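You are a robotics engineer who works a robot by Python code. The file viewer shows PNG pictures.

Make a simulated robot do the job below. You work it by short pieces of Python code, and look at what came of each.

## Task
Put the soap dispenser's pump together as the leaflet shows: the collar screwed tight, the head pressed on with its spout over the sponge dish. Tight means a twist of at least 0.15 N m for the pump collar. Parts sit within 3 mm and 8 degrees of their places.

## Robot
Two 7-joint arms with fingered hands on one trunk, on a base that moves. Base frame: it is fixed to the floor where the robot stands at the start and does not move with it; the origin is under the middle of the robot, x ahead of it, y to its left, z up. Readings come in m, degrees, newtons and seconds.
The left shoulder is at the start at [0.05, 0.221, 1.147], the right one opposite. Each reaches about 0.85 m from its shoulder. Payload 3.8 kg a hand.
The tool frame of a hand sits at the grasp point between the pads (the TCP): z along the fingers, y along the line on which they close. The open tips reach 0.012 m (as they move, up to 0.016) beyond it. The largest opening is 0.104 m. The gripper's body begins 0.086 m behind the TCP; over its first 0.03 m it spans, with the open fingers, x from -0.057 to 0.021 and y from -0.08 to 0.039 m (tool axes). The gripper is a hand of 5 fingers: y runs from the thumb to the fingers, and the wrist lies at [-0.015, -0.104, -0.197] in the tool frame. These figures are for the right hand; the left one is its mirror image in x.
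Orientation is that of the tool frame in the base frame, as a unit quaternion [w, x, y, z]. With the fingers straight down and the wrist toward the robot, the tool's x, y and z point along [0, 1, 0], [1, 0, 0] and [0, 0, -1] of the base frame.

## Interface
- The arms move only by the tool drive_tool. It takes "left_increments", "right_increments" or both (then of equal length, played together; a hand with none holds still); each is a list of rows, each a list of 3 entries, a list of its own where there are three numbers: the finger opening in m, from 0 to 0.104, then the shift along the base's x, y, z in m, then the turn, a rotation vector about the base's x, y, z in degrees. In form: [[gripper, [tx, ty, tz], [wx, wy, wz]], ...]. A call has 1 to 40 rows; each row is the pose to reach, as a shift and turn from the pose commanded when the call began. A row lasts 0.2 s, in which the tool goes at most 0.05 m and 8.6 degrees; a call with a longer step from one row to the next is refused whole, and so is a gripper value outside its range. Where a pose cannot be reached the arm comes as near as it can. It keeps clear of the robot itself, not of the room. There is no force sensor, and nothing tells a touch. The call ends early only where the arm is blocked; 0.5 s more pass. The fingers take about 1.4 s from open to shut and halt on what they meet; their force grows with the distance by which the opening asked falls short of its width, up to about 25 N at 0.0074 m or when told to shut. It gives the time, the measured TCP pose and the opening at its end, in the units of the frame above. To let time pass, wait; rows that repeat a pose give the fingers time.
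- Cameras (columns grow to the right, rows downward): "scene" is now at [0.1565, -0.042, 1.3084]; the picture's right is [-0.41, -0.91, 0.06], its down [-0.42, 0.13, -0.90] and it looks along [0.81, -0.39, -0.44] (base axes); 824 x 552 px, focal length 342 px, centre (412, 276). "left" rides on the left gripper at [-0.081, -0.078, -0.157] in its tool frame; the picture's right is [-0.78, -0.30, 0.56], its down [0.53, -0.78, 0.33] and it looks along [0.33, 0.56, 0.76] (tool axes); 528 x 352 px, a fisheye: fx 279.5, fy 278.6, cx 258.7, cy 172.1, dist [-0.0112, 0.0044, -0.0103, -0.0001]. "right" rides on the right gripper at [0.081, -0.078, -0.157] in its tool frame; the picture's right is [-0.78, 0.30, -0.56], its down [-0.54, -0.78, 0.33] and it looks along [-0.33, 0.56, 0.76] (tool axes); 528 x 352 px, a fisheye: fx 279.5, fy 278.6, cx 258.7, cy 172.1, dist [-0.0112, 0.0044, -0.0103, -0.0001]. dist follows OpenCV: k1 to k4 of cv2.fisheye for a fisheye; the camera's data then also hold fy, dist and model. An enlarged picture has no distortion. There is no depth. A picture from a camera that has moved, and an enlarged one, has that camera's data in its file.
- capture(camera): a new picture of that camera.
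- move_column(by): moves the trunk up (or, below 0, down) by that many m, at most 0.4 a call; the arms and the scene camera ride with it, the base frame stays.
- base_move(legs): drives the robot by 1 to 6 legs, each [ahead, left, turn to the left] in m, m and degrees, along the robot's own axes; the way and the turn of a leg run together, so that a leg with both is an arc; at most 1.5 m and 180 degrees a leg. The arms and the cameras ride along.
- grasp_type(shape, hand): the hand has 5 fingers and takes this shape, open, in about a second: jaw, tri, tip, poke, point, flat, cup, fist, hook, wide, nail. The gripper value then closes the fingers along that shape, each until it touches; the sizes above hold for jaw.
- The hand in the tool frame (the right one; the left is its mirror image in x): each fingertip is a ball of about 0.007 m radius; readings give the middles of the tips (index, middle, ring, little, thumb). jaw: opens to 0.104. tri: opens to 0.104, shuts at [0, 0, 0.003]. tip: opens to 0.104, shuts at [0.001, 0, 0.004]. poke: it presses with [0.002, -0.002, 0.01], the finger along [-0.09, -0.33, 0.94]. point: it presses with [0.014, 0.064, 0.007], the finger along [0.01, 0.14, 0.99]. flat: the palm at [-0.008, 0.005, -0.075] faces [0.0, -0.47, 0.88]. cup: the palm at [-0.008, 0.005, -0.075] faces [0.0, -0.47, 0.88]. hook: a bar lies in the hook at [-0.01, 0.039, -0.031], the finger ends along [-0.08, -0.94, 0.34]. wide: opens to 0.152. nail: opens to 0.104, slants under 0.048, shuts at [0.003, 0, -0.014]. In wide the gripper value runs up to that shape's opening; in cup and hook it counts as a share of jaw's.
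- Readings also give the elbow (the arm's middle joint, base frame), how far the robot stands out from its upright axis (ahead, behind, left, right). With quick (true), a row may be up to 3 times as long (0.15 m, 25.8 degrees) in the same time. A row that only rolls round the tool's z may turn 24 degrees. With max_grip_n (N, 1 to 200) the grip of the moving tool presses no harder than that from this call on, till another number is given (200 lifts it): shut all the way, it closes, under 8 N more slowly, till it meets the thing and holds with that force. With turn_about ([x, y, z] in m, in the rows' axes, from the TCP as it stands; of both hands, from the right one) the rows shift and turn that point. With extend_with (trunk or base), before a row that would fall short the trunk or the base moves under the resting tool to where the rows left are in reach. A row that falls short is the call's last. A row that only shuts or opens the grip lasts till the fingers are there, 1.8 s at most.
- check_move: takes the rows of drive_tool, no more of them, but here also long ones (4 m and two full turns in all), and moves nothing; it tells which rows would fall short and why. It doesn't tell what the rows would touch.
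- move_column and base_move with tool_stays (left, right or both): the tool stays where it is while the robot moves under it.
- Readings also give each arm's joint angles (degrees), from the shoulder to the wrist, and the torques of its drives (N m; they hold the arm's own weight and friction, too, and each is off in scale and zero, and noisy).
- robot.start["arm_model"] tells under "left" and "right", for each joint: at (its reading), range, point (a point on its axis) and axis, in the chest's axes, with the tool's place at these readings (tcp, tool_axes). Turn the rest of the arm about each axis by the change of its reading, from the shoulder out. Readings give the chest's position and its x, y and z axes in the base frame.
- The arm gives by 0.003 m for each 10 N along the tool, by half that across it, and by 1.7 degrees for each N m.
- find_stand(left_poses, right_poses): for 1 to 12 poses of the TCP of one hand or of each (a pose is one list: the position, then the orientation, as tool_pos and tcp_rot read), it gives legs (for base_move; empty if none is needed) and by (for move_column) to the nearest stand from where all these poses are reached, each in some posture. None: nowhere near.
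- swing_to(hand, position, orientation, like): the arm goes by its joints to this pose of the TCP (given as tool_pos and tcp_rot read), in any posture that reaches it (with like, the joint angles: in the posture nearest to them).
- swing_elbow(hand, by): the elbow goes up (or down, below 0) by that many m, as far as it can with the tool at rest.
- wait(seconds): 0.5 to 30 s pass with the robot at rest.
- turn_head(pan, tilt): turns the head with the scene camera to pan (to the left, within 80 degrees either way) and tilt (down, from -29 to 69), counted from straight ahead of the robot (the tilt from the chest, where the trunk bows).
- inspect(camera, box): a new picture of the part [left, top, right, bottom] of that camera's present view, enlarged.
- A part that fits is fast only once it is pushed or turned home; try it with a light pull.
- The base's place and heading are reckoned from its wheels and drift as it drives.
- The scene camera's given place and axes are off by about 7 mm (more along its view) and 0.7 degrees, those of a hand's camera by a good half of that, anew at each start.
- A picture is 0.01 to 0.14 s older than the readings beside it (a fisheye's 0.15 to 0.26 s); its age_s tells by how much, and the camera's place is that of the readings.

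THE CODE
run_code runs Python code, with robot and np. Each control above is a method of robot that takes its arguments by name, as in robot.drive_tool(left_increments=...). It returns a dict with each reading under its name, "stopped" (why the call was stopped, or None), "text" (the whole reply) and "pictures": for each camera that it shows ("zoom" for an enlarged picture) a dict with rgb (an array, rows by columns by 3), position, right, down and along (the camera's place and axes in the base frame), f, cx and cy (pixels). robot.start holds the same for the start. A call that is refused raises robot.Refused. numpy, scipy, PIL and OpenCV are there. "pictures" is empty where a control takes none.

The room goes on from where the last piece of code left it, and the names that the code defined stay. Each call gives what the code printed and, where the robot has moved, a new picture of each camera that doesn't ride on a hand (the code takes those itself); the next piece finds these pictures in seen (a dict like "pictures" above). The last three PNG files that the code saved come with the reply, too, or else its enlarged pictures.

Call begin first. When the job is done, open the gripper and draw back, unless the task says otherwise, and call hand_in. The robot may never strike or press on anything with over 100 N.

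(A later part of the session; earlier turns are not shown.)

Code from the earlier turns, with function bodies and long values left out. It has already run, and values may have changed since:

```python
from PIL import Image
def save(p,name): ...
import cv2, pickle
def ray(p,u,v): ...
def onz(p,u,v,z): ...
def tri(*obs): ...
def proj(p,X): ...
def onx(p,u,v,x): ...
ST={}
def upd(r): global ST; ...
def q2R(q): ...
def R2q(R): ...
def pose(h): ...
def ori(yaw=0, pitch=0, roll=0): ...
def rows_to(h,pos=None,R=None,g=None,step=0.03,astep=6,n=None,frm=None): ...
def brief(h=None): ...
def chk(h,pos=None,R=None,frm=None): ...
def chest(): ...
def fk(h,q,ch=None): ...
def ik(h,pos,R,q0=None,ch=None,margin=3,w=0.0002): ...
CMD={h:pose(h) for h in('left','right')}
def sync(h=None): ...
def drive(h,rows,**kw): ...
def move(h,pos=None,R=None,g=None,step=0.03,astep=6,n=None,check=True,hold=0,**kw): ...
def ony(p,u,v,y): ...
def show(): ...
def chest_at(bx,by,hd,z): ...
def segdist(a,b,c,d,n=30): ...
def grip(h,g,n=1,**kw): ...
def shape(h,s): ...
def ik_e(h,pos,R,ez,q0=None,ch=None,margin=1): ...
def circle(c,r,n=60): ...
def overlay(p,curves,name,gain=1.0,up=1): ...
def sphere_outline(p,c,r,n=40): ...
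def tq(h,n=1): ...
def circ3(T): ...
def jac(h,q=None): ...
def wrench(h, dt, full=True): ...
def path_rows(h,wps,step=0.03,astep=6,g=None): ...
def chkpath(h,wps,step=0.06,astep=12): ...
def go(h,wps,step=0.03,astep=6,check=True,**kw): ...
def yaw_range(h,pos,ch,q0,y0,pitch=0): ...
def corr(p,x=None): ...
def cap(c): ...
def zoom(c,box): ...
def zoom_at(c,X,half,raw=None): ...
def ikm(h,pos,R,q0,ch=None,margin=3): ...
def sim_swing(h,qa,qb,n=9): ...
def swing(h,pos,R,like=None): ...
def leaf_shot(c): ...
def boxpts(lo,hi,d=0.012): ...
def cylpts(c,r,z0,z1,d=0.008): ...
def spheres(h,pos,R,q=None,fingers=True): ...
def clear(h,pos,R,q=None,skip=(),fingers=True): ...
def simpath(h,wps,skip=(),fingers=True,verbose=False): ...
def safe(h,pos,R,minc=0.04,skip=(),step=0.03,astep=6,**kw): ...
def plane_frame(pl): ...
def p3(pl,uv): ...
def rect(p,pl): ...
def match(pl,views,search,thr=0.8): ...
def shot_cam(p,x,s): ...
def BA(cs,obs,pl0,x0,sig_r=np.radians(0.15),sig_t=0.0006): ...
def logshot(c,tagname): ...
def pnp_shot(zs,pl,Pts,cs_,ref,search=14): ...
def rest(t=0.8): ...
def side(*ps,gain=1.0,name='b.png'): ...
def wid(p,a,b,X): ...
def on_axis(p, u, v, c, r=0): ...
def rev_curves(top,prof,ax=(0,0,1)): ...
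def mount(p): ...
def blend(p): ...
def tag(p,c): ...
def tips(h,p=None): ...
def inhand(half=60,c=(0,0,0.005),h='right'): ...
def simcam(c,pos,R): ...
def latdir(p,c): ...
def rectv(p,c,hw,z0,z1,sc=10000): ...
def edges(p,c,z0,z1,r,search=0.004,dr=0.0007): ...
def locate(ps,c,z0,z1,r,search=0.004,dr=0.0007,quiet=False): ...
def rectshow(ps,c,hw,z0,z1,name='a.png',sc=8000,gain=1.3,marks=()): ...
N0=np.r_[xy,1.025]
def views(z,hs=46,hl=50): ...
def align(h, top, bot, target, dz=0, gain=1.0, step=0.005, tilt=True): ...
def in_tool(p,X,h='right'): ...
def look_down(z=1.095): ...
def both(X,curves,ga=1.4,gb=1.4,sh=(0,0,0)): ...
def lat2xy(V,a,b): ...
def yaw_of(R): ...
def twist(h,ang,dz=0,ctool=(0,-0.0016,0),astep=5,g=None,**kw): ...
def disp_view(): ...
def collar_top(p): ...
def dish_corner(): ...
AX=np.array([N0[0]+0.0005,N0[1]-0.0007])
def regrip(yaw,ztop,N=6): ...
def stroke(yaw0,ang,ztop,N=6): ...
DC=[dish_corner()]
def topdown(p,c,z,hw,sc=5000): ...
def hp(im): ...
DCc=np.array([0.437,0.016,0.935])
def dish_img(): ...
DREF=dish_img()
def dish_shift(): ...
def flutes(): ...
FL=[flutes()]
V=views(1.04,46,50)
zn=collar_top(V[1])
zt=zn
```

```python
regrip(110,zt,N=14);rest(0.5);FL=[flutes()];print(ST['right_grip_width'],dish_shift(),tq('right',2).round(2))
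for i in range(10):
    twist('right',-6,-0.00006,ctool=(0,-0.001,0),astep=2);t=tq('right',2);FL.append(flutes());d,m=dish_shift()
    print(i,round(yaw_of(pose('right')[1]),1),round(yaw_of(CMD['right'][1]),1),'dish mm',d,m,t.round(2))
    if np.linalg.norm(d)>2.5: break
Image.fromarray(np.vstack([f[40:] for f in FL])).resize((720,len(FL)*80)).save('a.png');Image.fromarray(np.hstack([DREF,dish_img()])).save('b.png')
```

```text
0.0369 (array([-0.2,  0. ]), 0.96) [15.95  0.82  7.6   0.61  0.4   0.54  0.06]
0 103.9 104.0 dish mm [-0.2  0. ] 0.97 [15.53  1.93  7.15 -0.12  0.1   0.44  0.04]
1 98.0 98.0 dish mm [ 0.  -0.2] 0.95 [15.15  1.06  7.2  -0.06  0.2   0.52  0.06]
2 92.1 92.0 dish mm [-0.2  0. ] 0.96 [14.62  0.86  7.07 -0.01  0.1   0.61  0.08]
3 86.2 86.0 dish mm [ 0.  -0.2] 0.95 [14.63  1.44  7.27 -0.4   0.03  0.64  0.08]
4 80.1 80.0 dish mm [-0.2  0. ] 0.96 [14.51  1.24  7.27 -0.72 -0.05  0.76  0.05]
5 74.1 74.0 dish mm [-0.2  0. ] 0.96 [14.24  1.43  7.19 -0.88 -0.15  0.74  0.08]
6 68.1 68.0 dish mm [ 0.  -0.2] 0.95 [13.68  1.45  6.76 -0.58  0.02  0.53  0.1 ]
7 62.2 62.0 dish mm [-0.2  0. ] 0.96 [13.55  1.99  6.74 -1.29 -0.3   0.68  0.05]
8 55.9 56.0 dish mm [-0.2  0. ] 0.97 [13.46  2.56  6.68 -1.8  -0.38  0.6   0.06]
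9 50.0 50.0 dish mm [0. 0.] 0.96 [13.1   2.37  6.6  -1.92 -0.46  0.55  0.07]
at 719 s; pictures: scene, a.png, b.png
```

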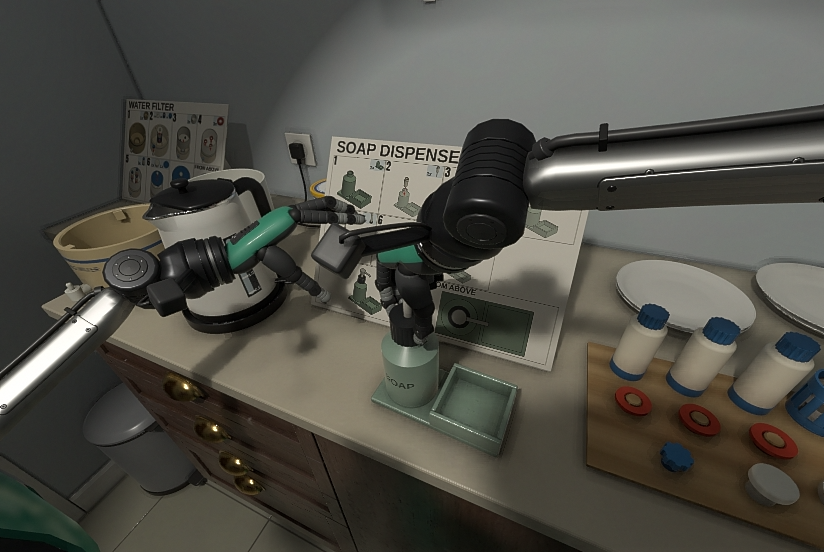

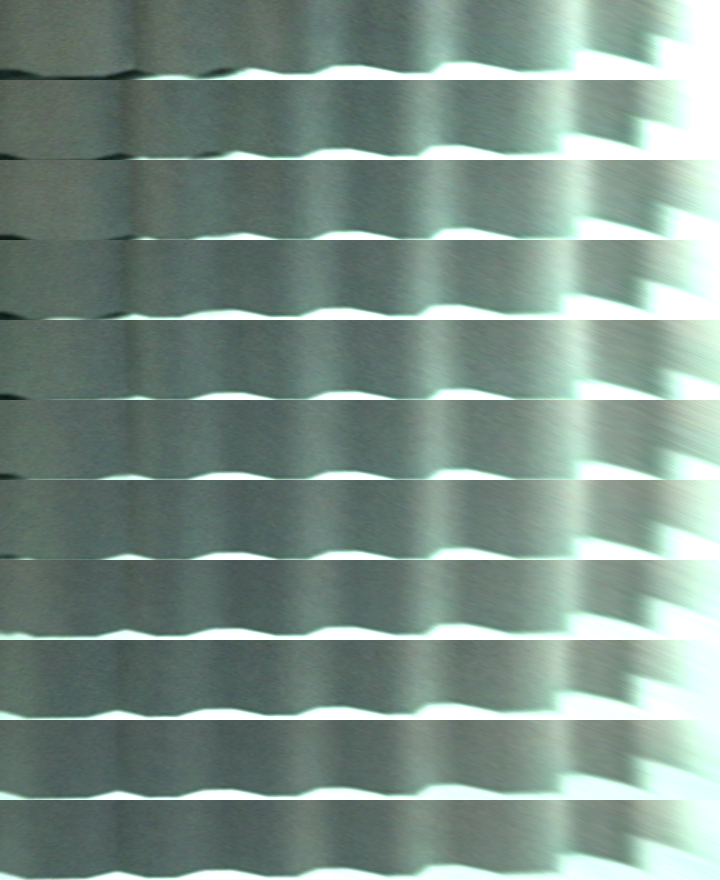

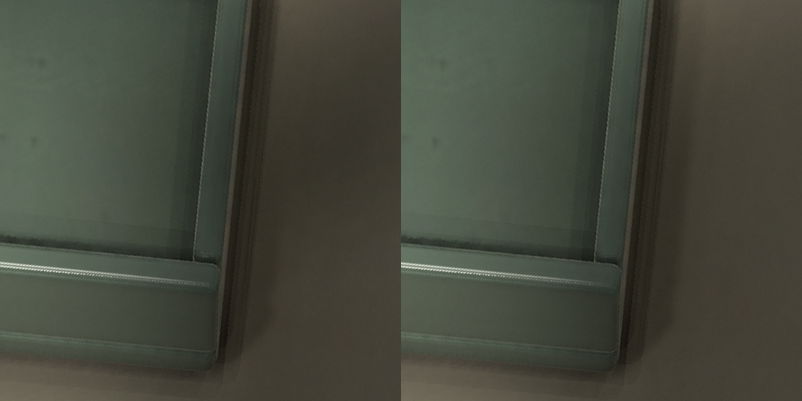

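```python
def steps(n,ang=-6):
    FL=[flutes()];hit=False
    for i in range(n):
        twist('right',ang,ang*0.003/360,ctool=(0,-0.001,0),astep=2);t=tq('right',2);FL.append(flutes());d,m=dish_shift()
        print(i,round(yaw_of(pose('right')[1]),1),round(yaw_of(CMD['right'][1]),1),'dish mm',d,m,t.round(2))
        if np.linalg.norm(d)>2.5: hit=True;break
    Image.fromarray(np.vstack([f[40:] for f in FL])).resize((720,len(FL)*80)).save('a.png');Image.fromarray(np.hstack([DREF,dish_img()])).save('b.png')
    return hit
hit=steps(8)
V=views(1.04,46,50);print(collar_top(V[1]));rectshow(V,N0,0.035,0.99,1.09,sc=8000,marks=(0.0225,),name='c.png',gain=1.8)
```

```text
0 44.1 44.0 dish mm [-0.2  0. ] 0.96 [13.12  2.75  6.63 -1.87 -0.49  0.5   0.08]
1 38.2 38.0 dish mm [-0.2  0. ] 0.98 [12.79  2.84  6.26 -2.   -0.54  0.34  0.08]
2 31.8 32.0 dish mm [-0.2  0. ] 0.98 [12.6   2.9   6.5  -1.76 -0.49  0.55  0.14]
3 26.0 26.0 dish mm [-0.2  0. ] 0.98 [12.63  3.37  6.32 -2.28 -0.65  0.27  0.1 ]
4 20.0 20.0 dish mm [-0.2 -0.2] 0.96 [12.17  3.03  6.16 -2.08 -0.62  0.5   0.18]
5 14.0 14.0 dish mm [0. 0.] 0.97 [12.28  3.66  5.84 -2.21 -0.62  0.26  0.11]
6 8.2 8.0 dish mm [-0.2  0. ] 0.98 [12.46  4.49  5.84 -2.66 -0.86  0.13  0.11]
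7 2.1 2.0 dish mm [-0.2  0. ] 0.98 [12.4   3.33  6.16 -2.12 -0.7   0.22  0.1 ]
1.043598313953674
at 734 s; pictures: scene, a.png, b.png, c.png
```

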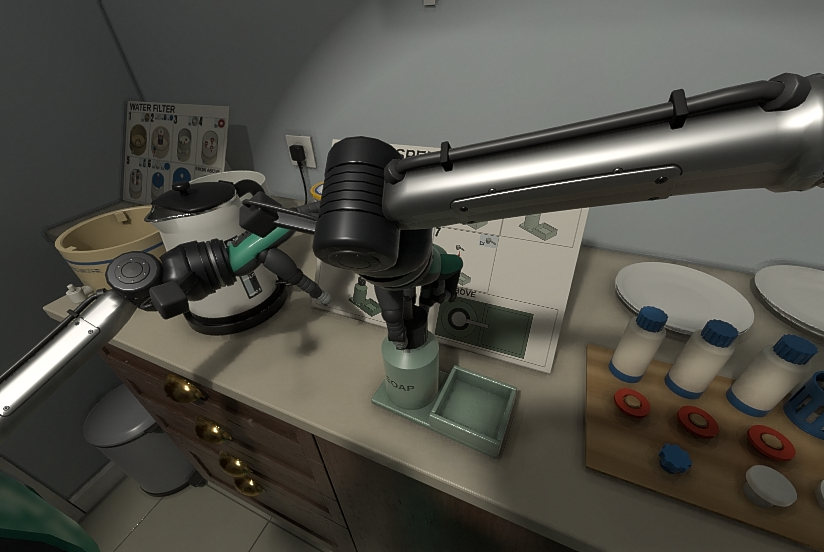

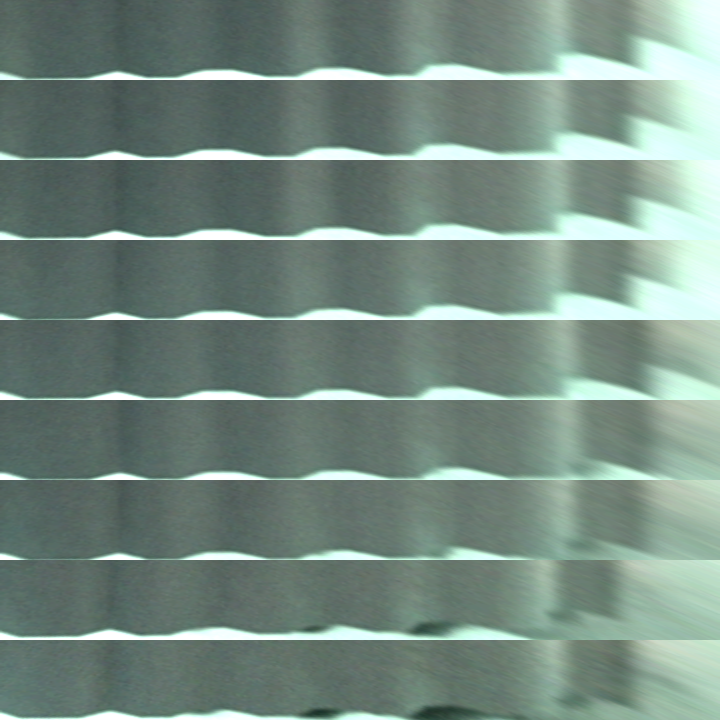

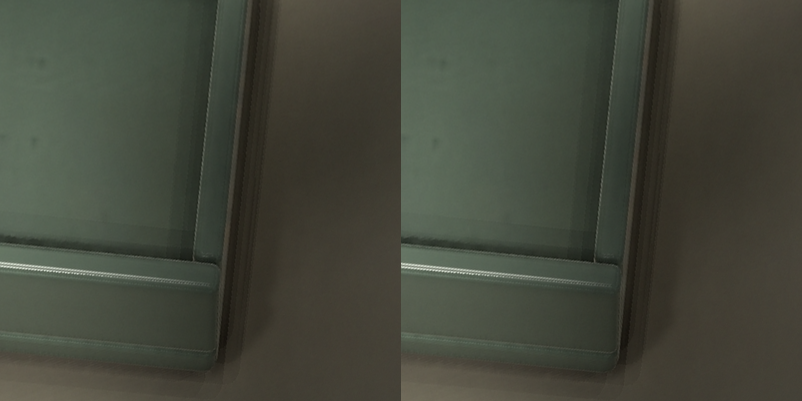

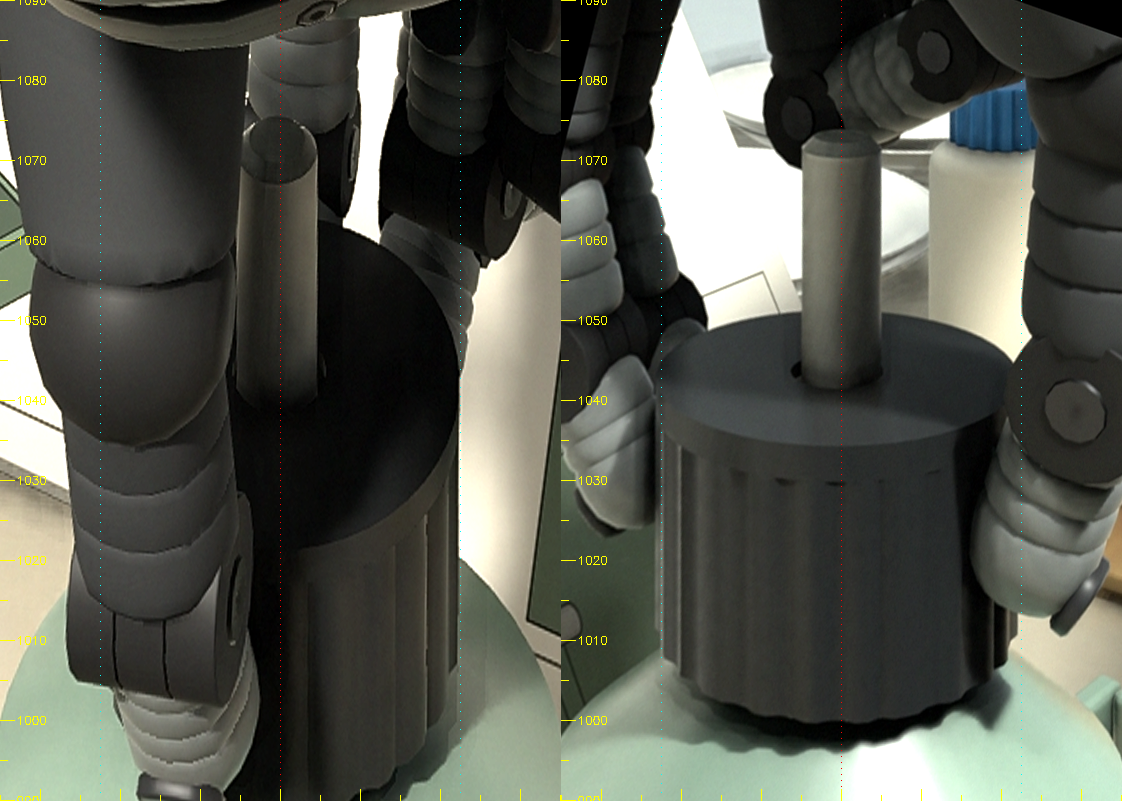

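```python
grip('right',0.062);rest(0.8);zt=collar_top(zoom_at('left',np.r_[N0[:2],1.04],50));print(zt)
regrip(120,zt,N=14);rest(0.5)
hit=steps(16,-7)
V=views(1.04,46,50);print(collar_top(V[1]));rectshow(V,N0,0.035,0.99,1.09,sc=8000,marks=(0.0225,),name='c.png',gain=1.8)
```

```text
1.0436315470956492
0 113.2 113.0 dish mm [-0.2  0. ] 0.98 [15.57 -0.23  7.01  1.11  0.54  0.68  0.1 ]
1 106.0 106.0 dish mm [0. 0.] 0.97 [15.14  0.02  6.8   1.14  0.51  0.44  0.12]
2 99.1 99.0 dish mm [0. 0.] 0.98 [15.01  0.57  7.22  0.2   0.22  0.73  0.08]
3 91.8 92.0 dish mm [0. 0.] 0.96 [14.82  0.75  7.5   0.    0.08  0.76  0.04]
4 85.0 85.0 dish mm [-0.2  0. ] 0.96 [14.6   0.9   7.23  0.01  0.02  0.75  0.06]
5 77.7 78.0 dish mm [-0.2  0. ] 0.97 [14.58  1.38  7.36 -0.66 -0.14  0.73  0.06]
6 71.0 71.0 dish mm [-0.2  0. ] 0.96 [14.22  1.59  7.26 -1.17 -0.23  0.75  0.06]
7 64.0 64.0 dish mm [-0.2  0. ] 0.97 [13.88  1.59  7.   -1.18 -0.25  0.68  0.1 ]
8 57.0 57.0 dish mm [-0.2  0. ] 0.97 [13.18  2.17  6.64 -1.46 -0.36  0.55  0.06]
9 50.0 50.0 dish mm [0. 0.] 0.96 [13.24  1.5   7.16 -1.48 -0.35  0.94  0.17]
10 43.2 43.0 dish mm [0. 0.] 0.96 [12.82  2.17  7.11 -1.56 -0.44  0.86  0.17]
11 36.2 36.0 dish mm [-0.2  0.2] 0.97 [12.63  2.88  6.54 -1.69 -0.56  0.5   0.12]
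12 29.0 29.0 dish mm [-0.2  0. ] 0.95 [12.68  2.7   6.74 -1.88 -0.6   0.57  0.18]
13 22.0 22.0 dish mm [-0.2  0. ] 0.95 [12.48  3.12  6.02 -2.05 -0.56  0.26  0.16]
14 15.4 15.0 dish mm [-0.2  0.2] 0.97 [12.35  4.01  6.18 -2.32 -0.7   0.23  0.2 ]
15 8.2 8.0 dish mm [-0.2  0.2] 0.96 [12.22  4.61  5.68 -2.52 -0.67 -0.04  0.26]
1.0423071345098502
at 777 s; pictures: scene, a.png, b.png, c.png
```

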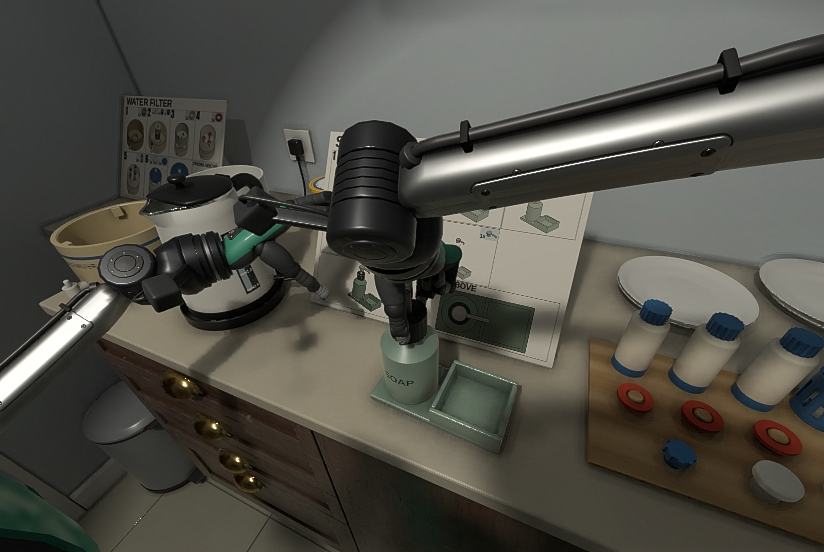

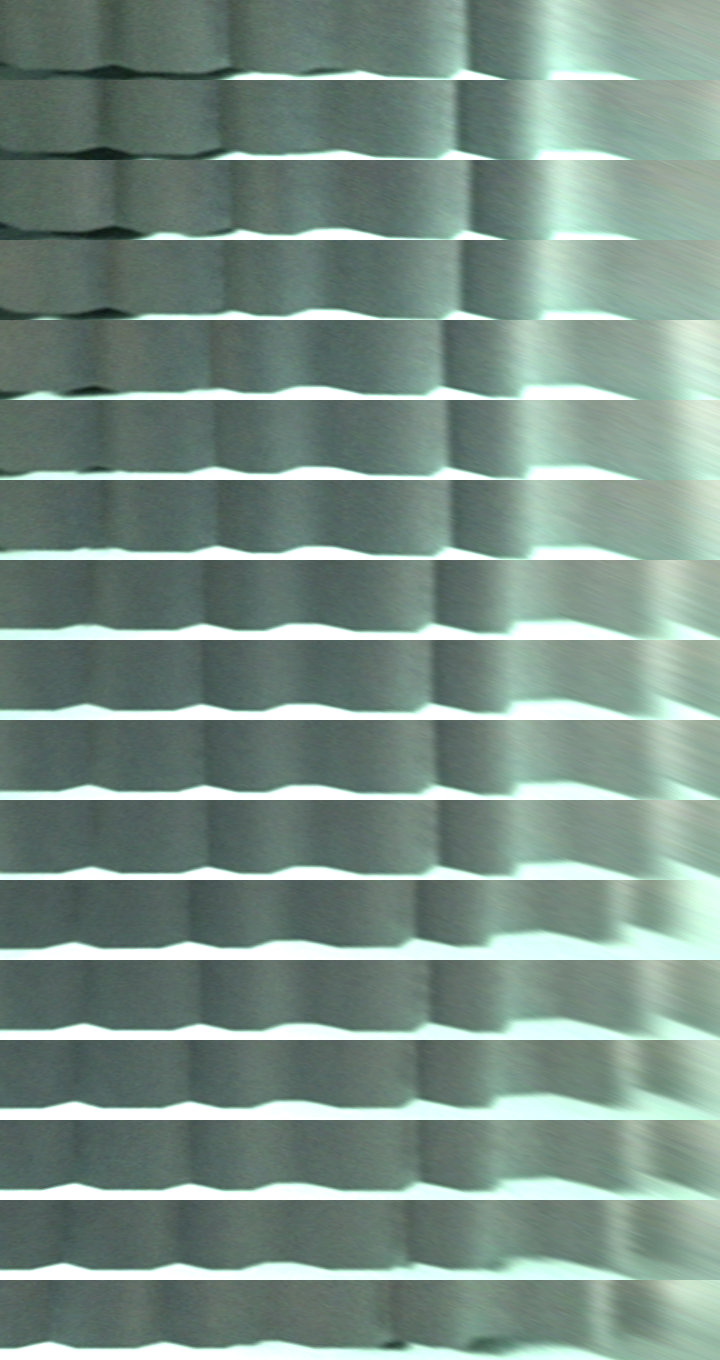

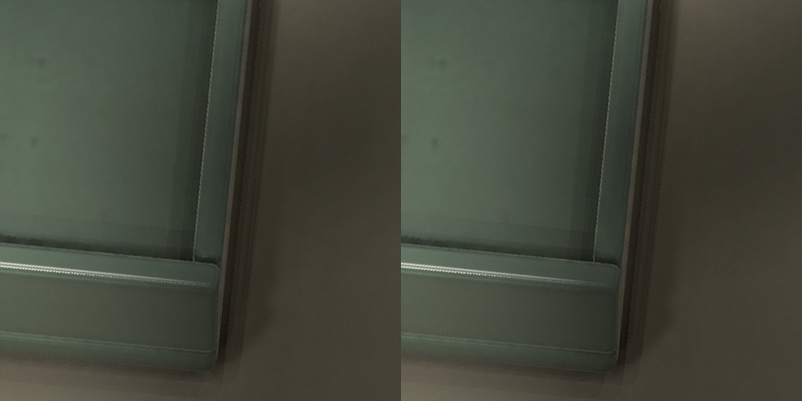

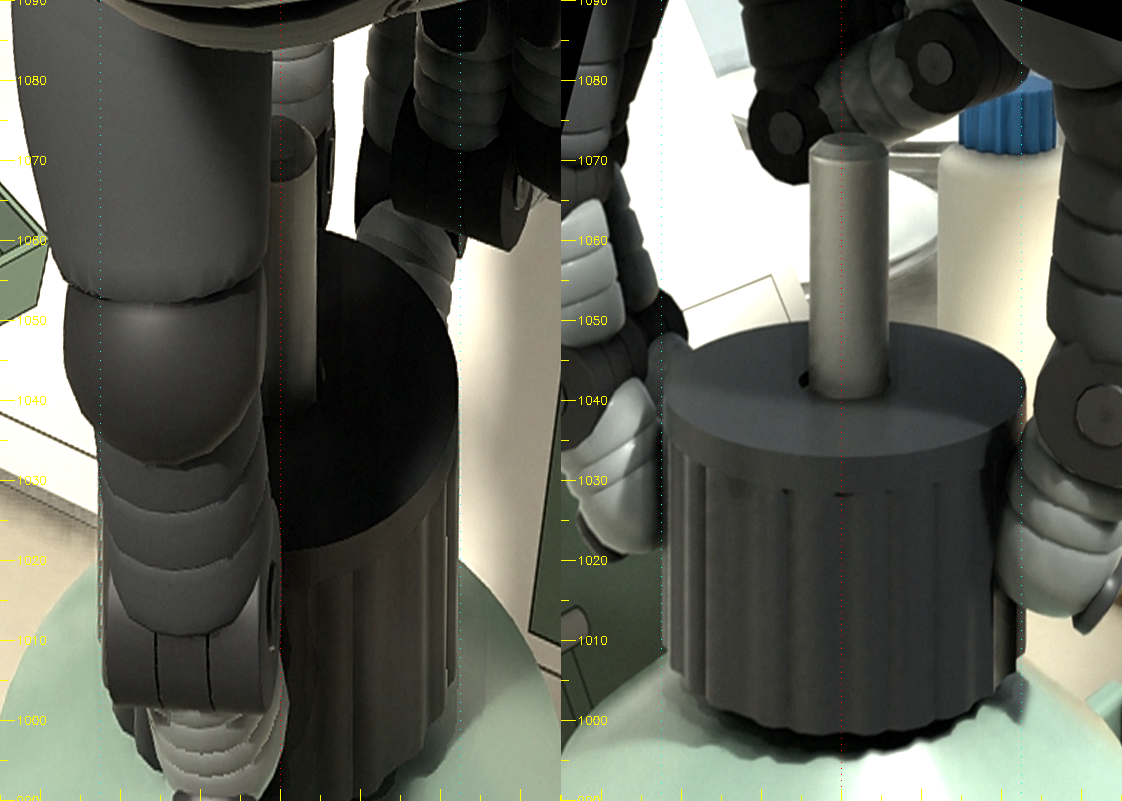

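```python
ta=tq('right',5);grip('right',0.062);rest(0.5);tb=tq('right',5);print(wrench('right',ta-tb).round(3),(ta-tb).round(2))
zt=collar_top(zoom_at('left',np.r_[N0[:2],1.04],50));print(zt)
regrip(110,zt,N=20);rest(0.5);print(tq('right',3).round(2))
hit=steps(12,-5)
V=views(1.04,46,50);print(collar_top(V[1]));rectshow(V,N0,0.035,0.99,1.09,sc=8000,marks=(0.0225,),name='c.png',gain=1.8)
```

```text
[ 0.324  0.754 -0.789  0.04   0.045 -0.216] [-0.29 -0.03 -0.16 -0.18  0.09  0.05  0.22]
1.042265687589301
[15.85  0.97  7.55  0.52  0.48  0.69  0.11]
0 105.4 105.0 dish mm [-0.4  0.4] 0.96 [16.06  0.78  8.37 -0.46  0.26  1.06  0.18]
1 100.4 100.0 dish mm [-1.8  1. ] 0.84 [15.52  0.59  7.67  0.74  0.7   0.54  0.36]
2 95.6 95.0 dish mm [-1.8  1. ] 0.84 [14.84  0.78  7.26 -0.19  0.22  0.81  0.26]
3 90.7 90.0 dish mm [-1.6  1. ] 0.82 [15.5   1.19  8.11 -0.81  0.16  0.96  0.34]
4 85.3 85.0 dish mm [-8.  23.4] 0.28 [15.28  1.29  7.97  0.24  0.44  0.7   0.33]
1.0521257558367
at 802 s; pictures: scene, a.png, b.png, c.png
```

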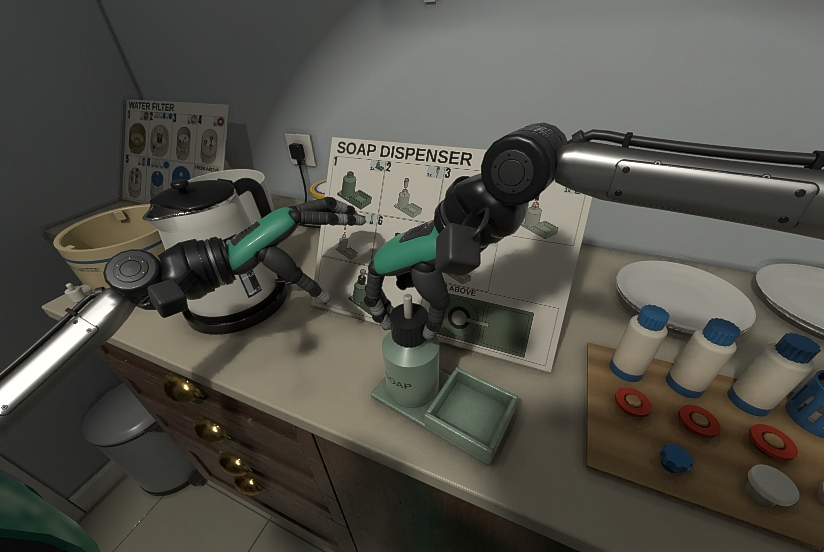

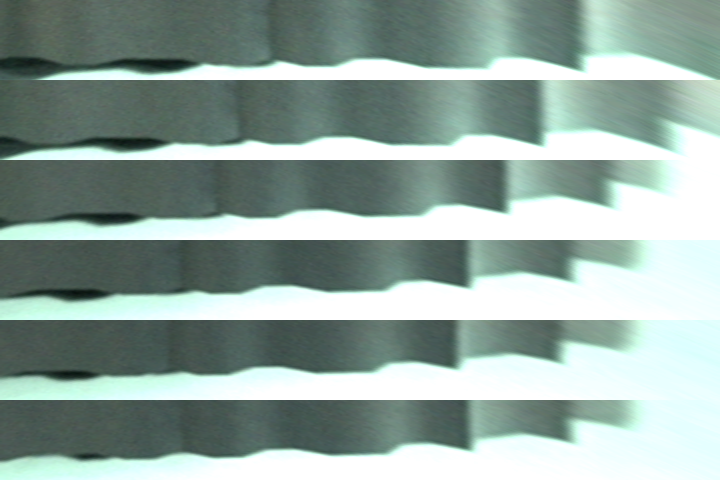

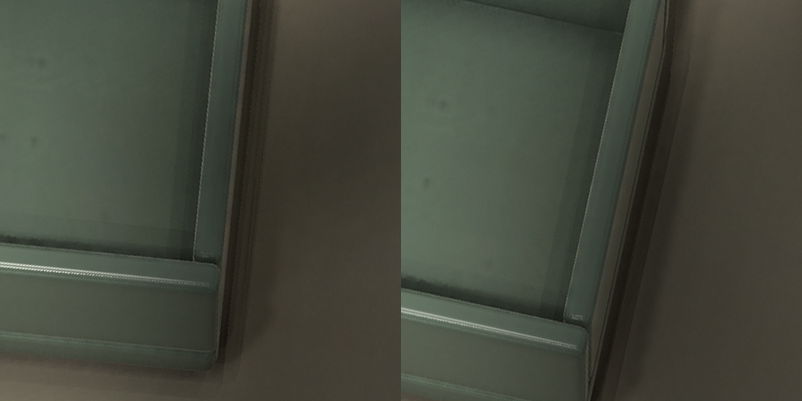

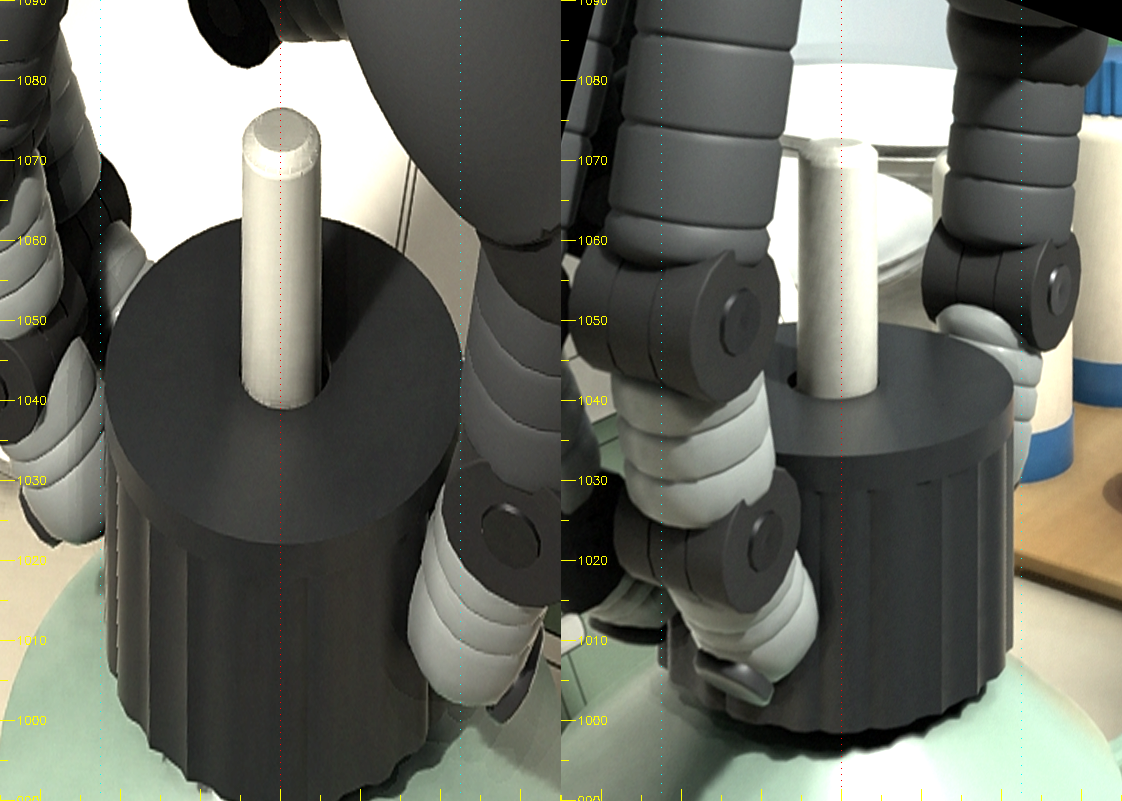

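```python
ta=tq('right',6);grip('right',0.062);rest(0.5);tb=tq('right',6);print(wrench('right',ta-tb).round(3),(ta-tb).round(2))
J=jac('right');print('Mz lever on j5,j6,j7',J[5,4:].round(2))
brief('right')
go('right',[(CMD['right'][0]+[0,0,0.08],None)],step=0.01);rest()
V=views(1.04,46,50);print(collar_top(V[1]));rectshow(V,N0,0.035,0.99,1.09,sc=8000,marks=(0.0225,),name='c.png',gain=1.8)
```

```text
[-0.885 -0.529  1.318 -0.013 -0.023 -0.143] [ 0.47  0.07  0.43  0.11  0.16 -0.    0.13]
Mz lever on j5,j6,j7 [-0.   -0.08 -0.8 ]
right [0.4737 0.1421 1.0317] z [ 0.004 -0.002 -1.   ] y [ 0.088  0.996 -0.002] w 0.063 J [106.0, 13.2, -91.9, 92.9, 103.8, -53.3, -7.7] elb [0.3879, -0.279, 1.2265]
1.0423829102619968
at 814 s; pictures: scene, c.png
```

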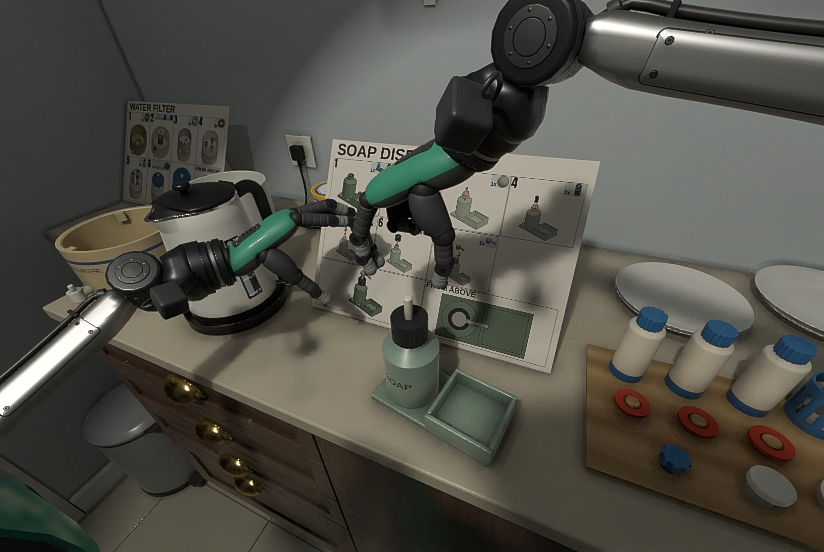

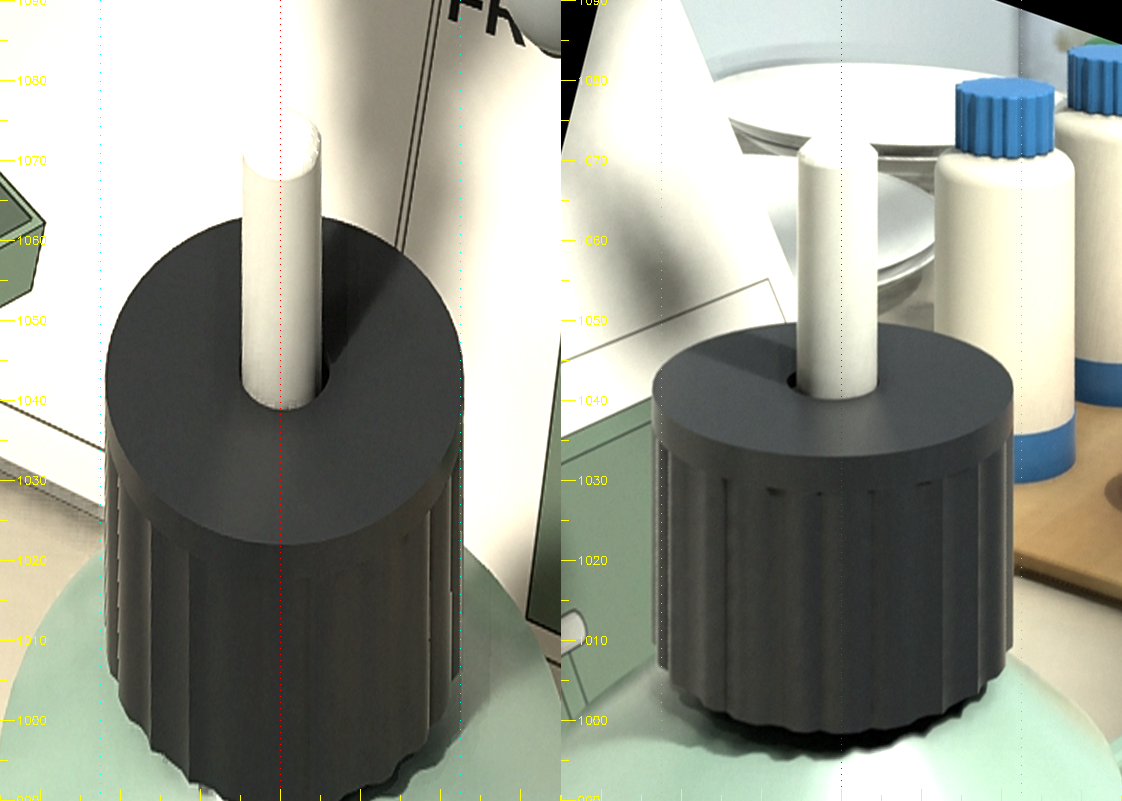

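```python
xy=locate(V,N0,1.02,1.035,0.0225,0.003,0.0004);print(xy-N0[:2])
AX=AX+(xy-N0[:2])*0.8;N1=np.r_[xy,1.025];N0=N1
DCc=np.array([0.427,0.022,0.935]);DREF=dish_img()
def side_flutes():
    Z=zoom_at('left',np.r_[N0[:2],1.025],50);d=Z['position'][:2]-N0[:2];a0=np.arctan2(d[1],d[0]);a=a0+np.radians(np.arange(0,80,0.2));zz=np.arange(1.024,1.004,-0.0003)
    P=np.stack([N0[0]+0.0225*np.cos(a)[None,:]+0*zz[:,None],N0[1]+0.0225*np.sin(a)[None,:]+0*zz[:,None],zz[:,None]+0*a[None,:]],-1)
    uv=proj(Z,P.reshape(-1,3)).reshape(len(zz),len(a),2).astype('float32')
    im=cv2.remap(np.asarray(Z['rgb']).astype('uint8'),uv[...,0],uv[...,1],cv2.INTER_CUBIC).astype(float);return np.clip(im*100/np.median(im),0,255).astype('uint8')
SF=[side_flutes()]
R=ori(120,0);go('right',[(np.r_[AX,1.10],R)],step=0.01,astep=8)
go('right',[(np.r_[AX,1.033]-R.apply([0,-0.001,0]),R)],step=0.008);rest(0.5);tfree=tq('right',3);print(tfree.round(2))
grip('right',0.0,max_grip_n=24);t=tq('right',2);print(ST['right_grip_width'],wrench('right',t-tfree).round(2))
for k in range(4):
    move('right',CMD['right'][0]-[0,0,0.001]);t=tq('right',2);W=wrench('right',t-tfree,False);print(W.round(2),t.round(2))
    if W[2]<-5.5:break
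SF.append(side_flutes());print(dish_shift())
Image.fromarray(np.vstack(SF)).resize((800,len(SF)*134)).save('a.png')
```

```text
z 1.02 1.035 lat mm [ 0.45 -0.7 ] r mm [22.45 22.1 ] xy [0.4753 0.1398]
[ 0.0009 -0.0001]
[15.76  0.46  6.95  1.07  0.56  0.46  0.06]
0.0323 [ 1.84  1.19 -0.3  -0.19  0.22  0.1 ]
[ 0.37  0.47 -2.43] [14.9   0.44  5.93  0.86  0.3   0.46  0.08]
[ 0.3   0.55 -2.28] [14.76  0.46  6.16  0.97  0.32  0.48  0.08]
[ 0.36  0.66 -4.18] [14.08  0.38  5.4   0.94  0.14  0.4   0.08]
[ 0.03  1.   -6.3 ] [13.32  0.3   4.5   1.14  0.02  0.34  0.08]
(array([0., 0.]), 0.99)
at 828 s; pictures: scene, a.png
```

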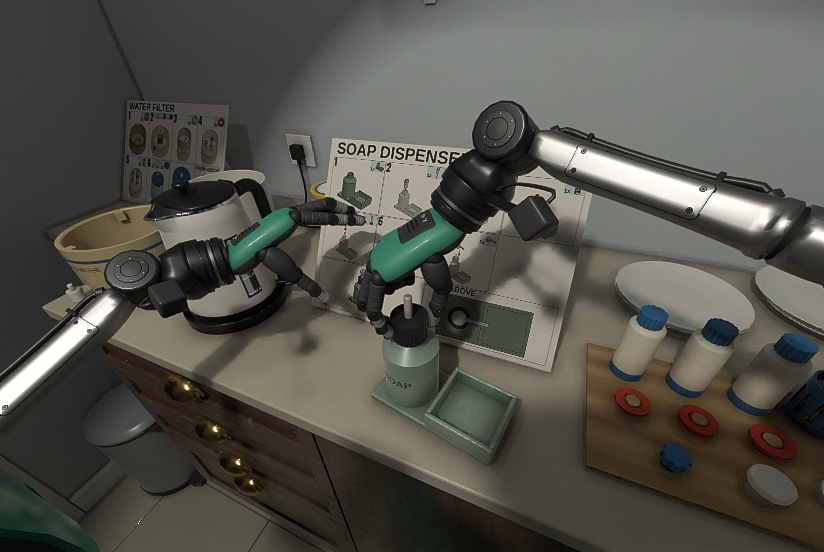

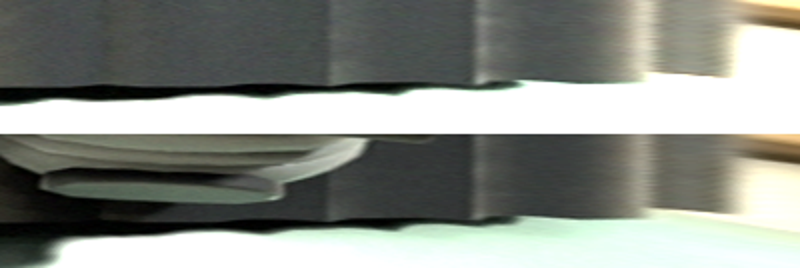

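```python
brief('right')
print(tq('right',5))
print(SF)
print(dish_shift())
```

```text
right [0.4745 0.1406 1.0313] z [ 0.004  0.007 -1.   ] y [-0.5    0.866  0.004] w 0.0328 J [97.0, 4.5, -82.3, 74.1, 117.7, -74.0, -53.5] elb [0.3959, -0.2368, 1.187]
[13.416  0.19   4.514  0.966  0.05   0.324  0.078]
[array([[[ 87,  87,  80],
        [ 83,  83,  77],
        [ 80,  80,  74],
        ...,
        [255, 255, 200],
        [255, 255, 200],
        [255, 255, 200]],

       [[ 83,  83,  77],
        [ 83,  83,  77],
        [ 83,  83,  80],
        ...,
        [255, 255, 190],
        [255, 255, 190],
        [255, 255, 190]],

       [[ 83,  83,  77],
        [ 83,  83,  77],
        [ 83,  83,  77],
        ...,
        [255, 255, 193],
        [255, 255, 190],
        [255, 255, 190]],

       ...,

       [[255, 255, 255],
        [255, 255, 255],
        [255, 255, 255],
        ...,
        [255, 255, 255],
        [255, 255, 255],
        [255, 255, 255]],

       [[255, 255, 255],
        [255, 255, 255],
        [255, 255, 255],
        ...,
        [255, 255, 255],
        [255, 255, 255],
        [255, 255, 255]],

       [[255, 255, 255],
        [255, 255, 255],
        [255, 255, 255],
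        ...,
        [255, 255, 255],
        [255, 255, 255],
        [255, 255, 255]]], shape=(67, 400, 3), dtype=uint8), array([[[ 68,  70,  61],
        [ 75,  77,  68],
        [ 79,  84,  72],
        ...,
        [243, 204, 140],
        [243, 204, 140],
        [240, 204, 140]],

       [[ 70,  70,  61],
        [ 72,  75,  63],
        [ 79,  79,  70],
        ...,
        [247, 206, 145],
        [247, 206, 143],
        [247, 206, 143]],

       [[ 72,  70,  61],
        [ 70,  68,  59],
        [ 72,  70,  61],
        ...,
        [238, 195, 136],
        [240, 197, 138],
        [240, 197, 138]],

       ...,

       [[ 56,  68,  61],
        [ 56,  68,  59],
        [ 56,  68,  56],
        ...,
        [245, 255, 254],
        [245, 255, 254],
        [245, 255, 254]],

       [[ 59,  72,  63],
        [ 59,  72,  63],
        [ 59,  72,  63],
        ...,
        [250, 255, 255],
        [250, 255, 255],
        [247, 255, 255]],

       [[ 65,  81,  72],
        [ 68,  84,  75],
        [ 70,  86,  75],
        ...,
        [247, 255, 255],
        [247, 255, 255],
        [250, 255, 255]]], shape=(67, 400, 3), dtype=uint8)]
(array([0., 0.]), 0.99)
at 830 s; pictures: scene, 1979_zoom.png
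```

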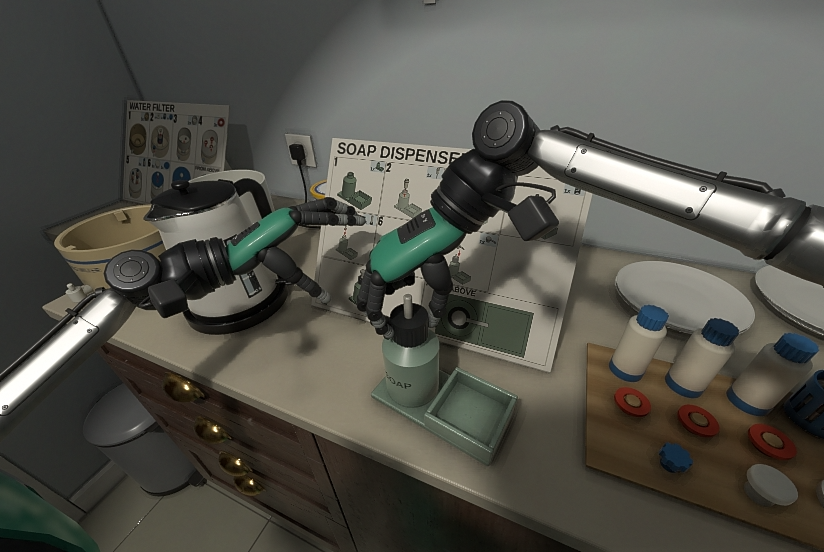

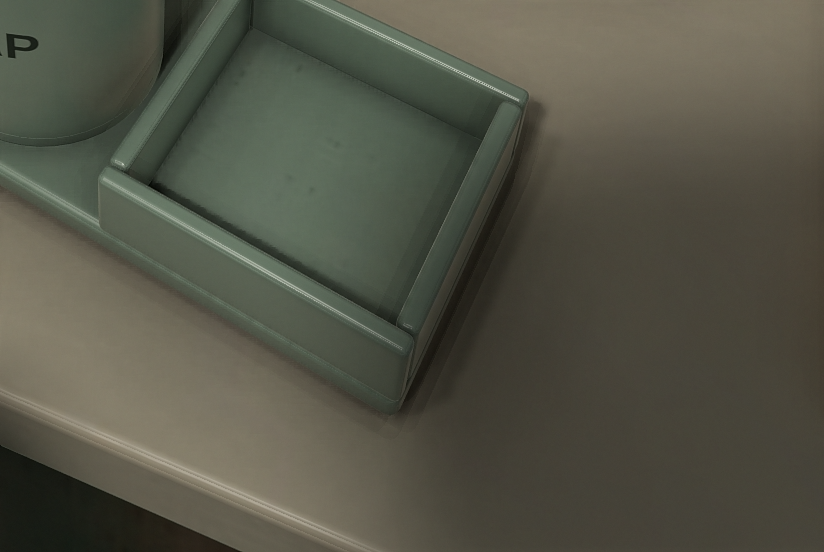

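```python
T0=tq('right',4)
for k in range(6):
    twist('right',-4,0,ctool=(0,-0.001,0),astep=2); rest(0.5)
    t=tq('right',4); ds=dish_shift(); SF.append(side_flutes())
    print(k,round(yaw_of(CMD['right'][1]),1) if 0 else '', np.round(t,2), ds, ST['right_opening'] if 'right_opening' in ST else '')
    if np.linalg.norm(ds[0])>0.9 or t[6]>0.44: break
brief('right')
from PIL import Image
Image.fromarray(np.vstack(SF[-8:])).resize((800,67*2*len(SF[-8:]))).save('a.png')
```

```text
0  [13.48  0.56  4.54  0.63 -0.04  0.    0.19] (array([0., 0.]), 0.98) 
1  [13.22  0.4   4.67  0.86  0.14  0.28  0.4 ] (array([-0.2,  0. ]), 0.99) 
2  [12.82  0.89  4.2   1.36  0.24 -0.28  0.45] (array([-0.2,  0.2]), 0.97) 
right [0.4749 0.1406 1.0305] z [ 0.007  0.009 -1.   ] y [-0.318  0.948  0.007] w 0.0321 J [98.0, 8.3, -83.7, 81.0, 113.4, -66.7, -40.0] elb [0.3943, -0.2545, 1.1881]
at 842 s; pictures: scene, a.png
```

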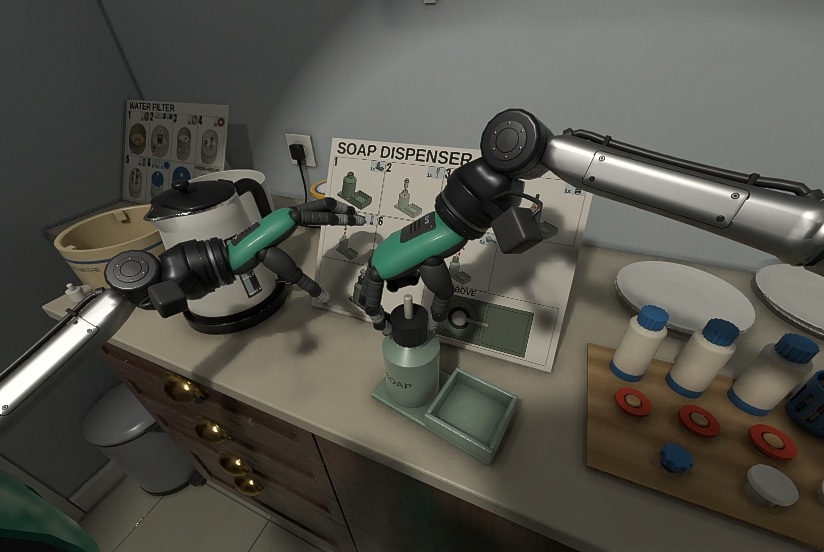

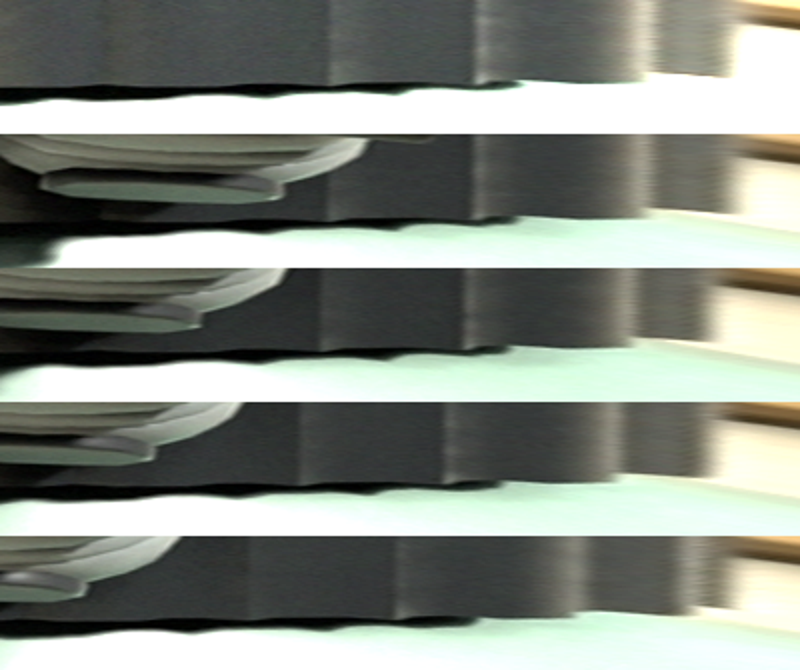

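```python
for k in range(4):
    twist('right',-3,0,ctool=(0,-0.001,0),astep=1.5); rest(0.5)
    t=tq('right',4); ds=dish_shift(); SF.append(side_flutes())
    print(k, np.round(t,2), ds, np.round(wrench('right',t-T0,True),2))
    if np.linalg.norm(ds[0])>0.9 or t[6]>0.6: break
brief('right')
Image.fromarray(np.vstack(SF[-8:])).resize((800,67*2*len(SF[-8:]))).save('a.png')
```

```text
0 [13.06  0.34  4.52  1.01  0.29 -0.06  0.48] (array([-0.2,  0. ]), 0.97) [ 0.37  0.57  0.69 -0.48  0.38 -0.14]
1 [12.96 -0.01  5.04  1.46  0.64 -0.01  0.54] (array([-0.4,  0. ]), 0.97) [-1.    0.26  1.44 -0.32  0.39 -0.17]
2 [14.58  2.23  5.56 -0.3  -0.49  0.52  0.16] (array([-0.4,  0. ]), 0.97) [ 2.81 -1.44  2.51  0.04 -0.08 -0.28]
3 [14.06  1.47  5.75 -0.52 -0.5   0.6   0.  ] (array([-0.6,  0.2]), 0.96) [ 5.    1.56  2.31 -0.39  0.32  0.19]
right [0.4731 0.141  1.0302] z [ 0.002  0.006 -1.   ] y [-0.11   0.994  0.006] w 0.0319 J [100.8, 11.6, -87.5, 87.9, 108.5, -58.7, -23.9] elb [0.3895, -0.2738, 1.2051]
at 856 s; pictures: scene, a.png
```

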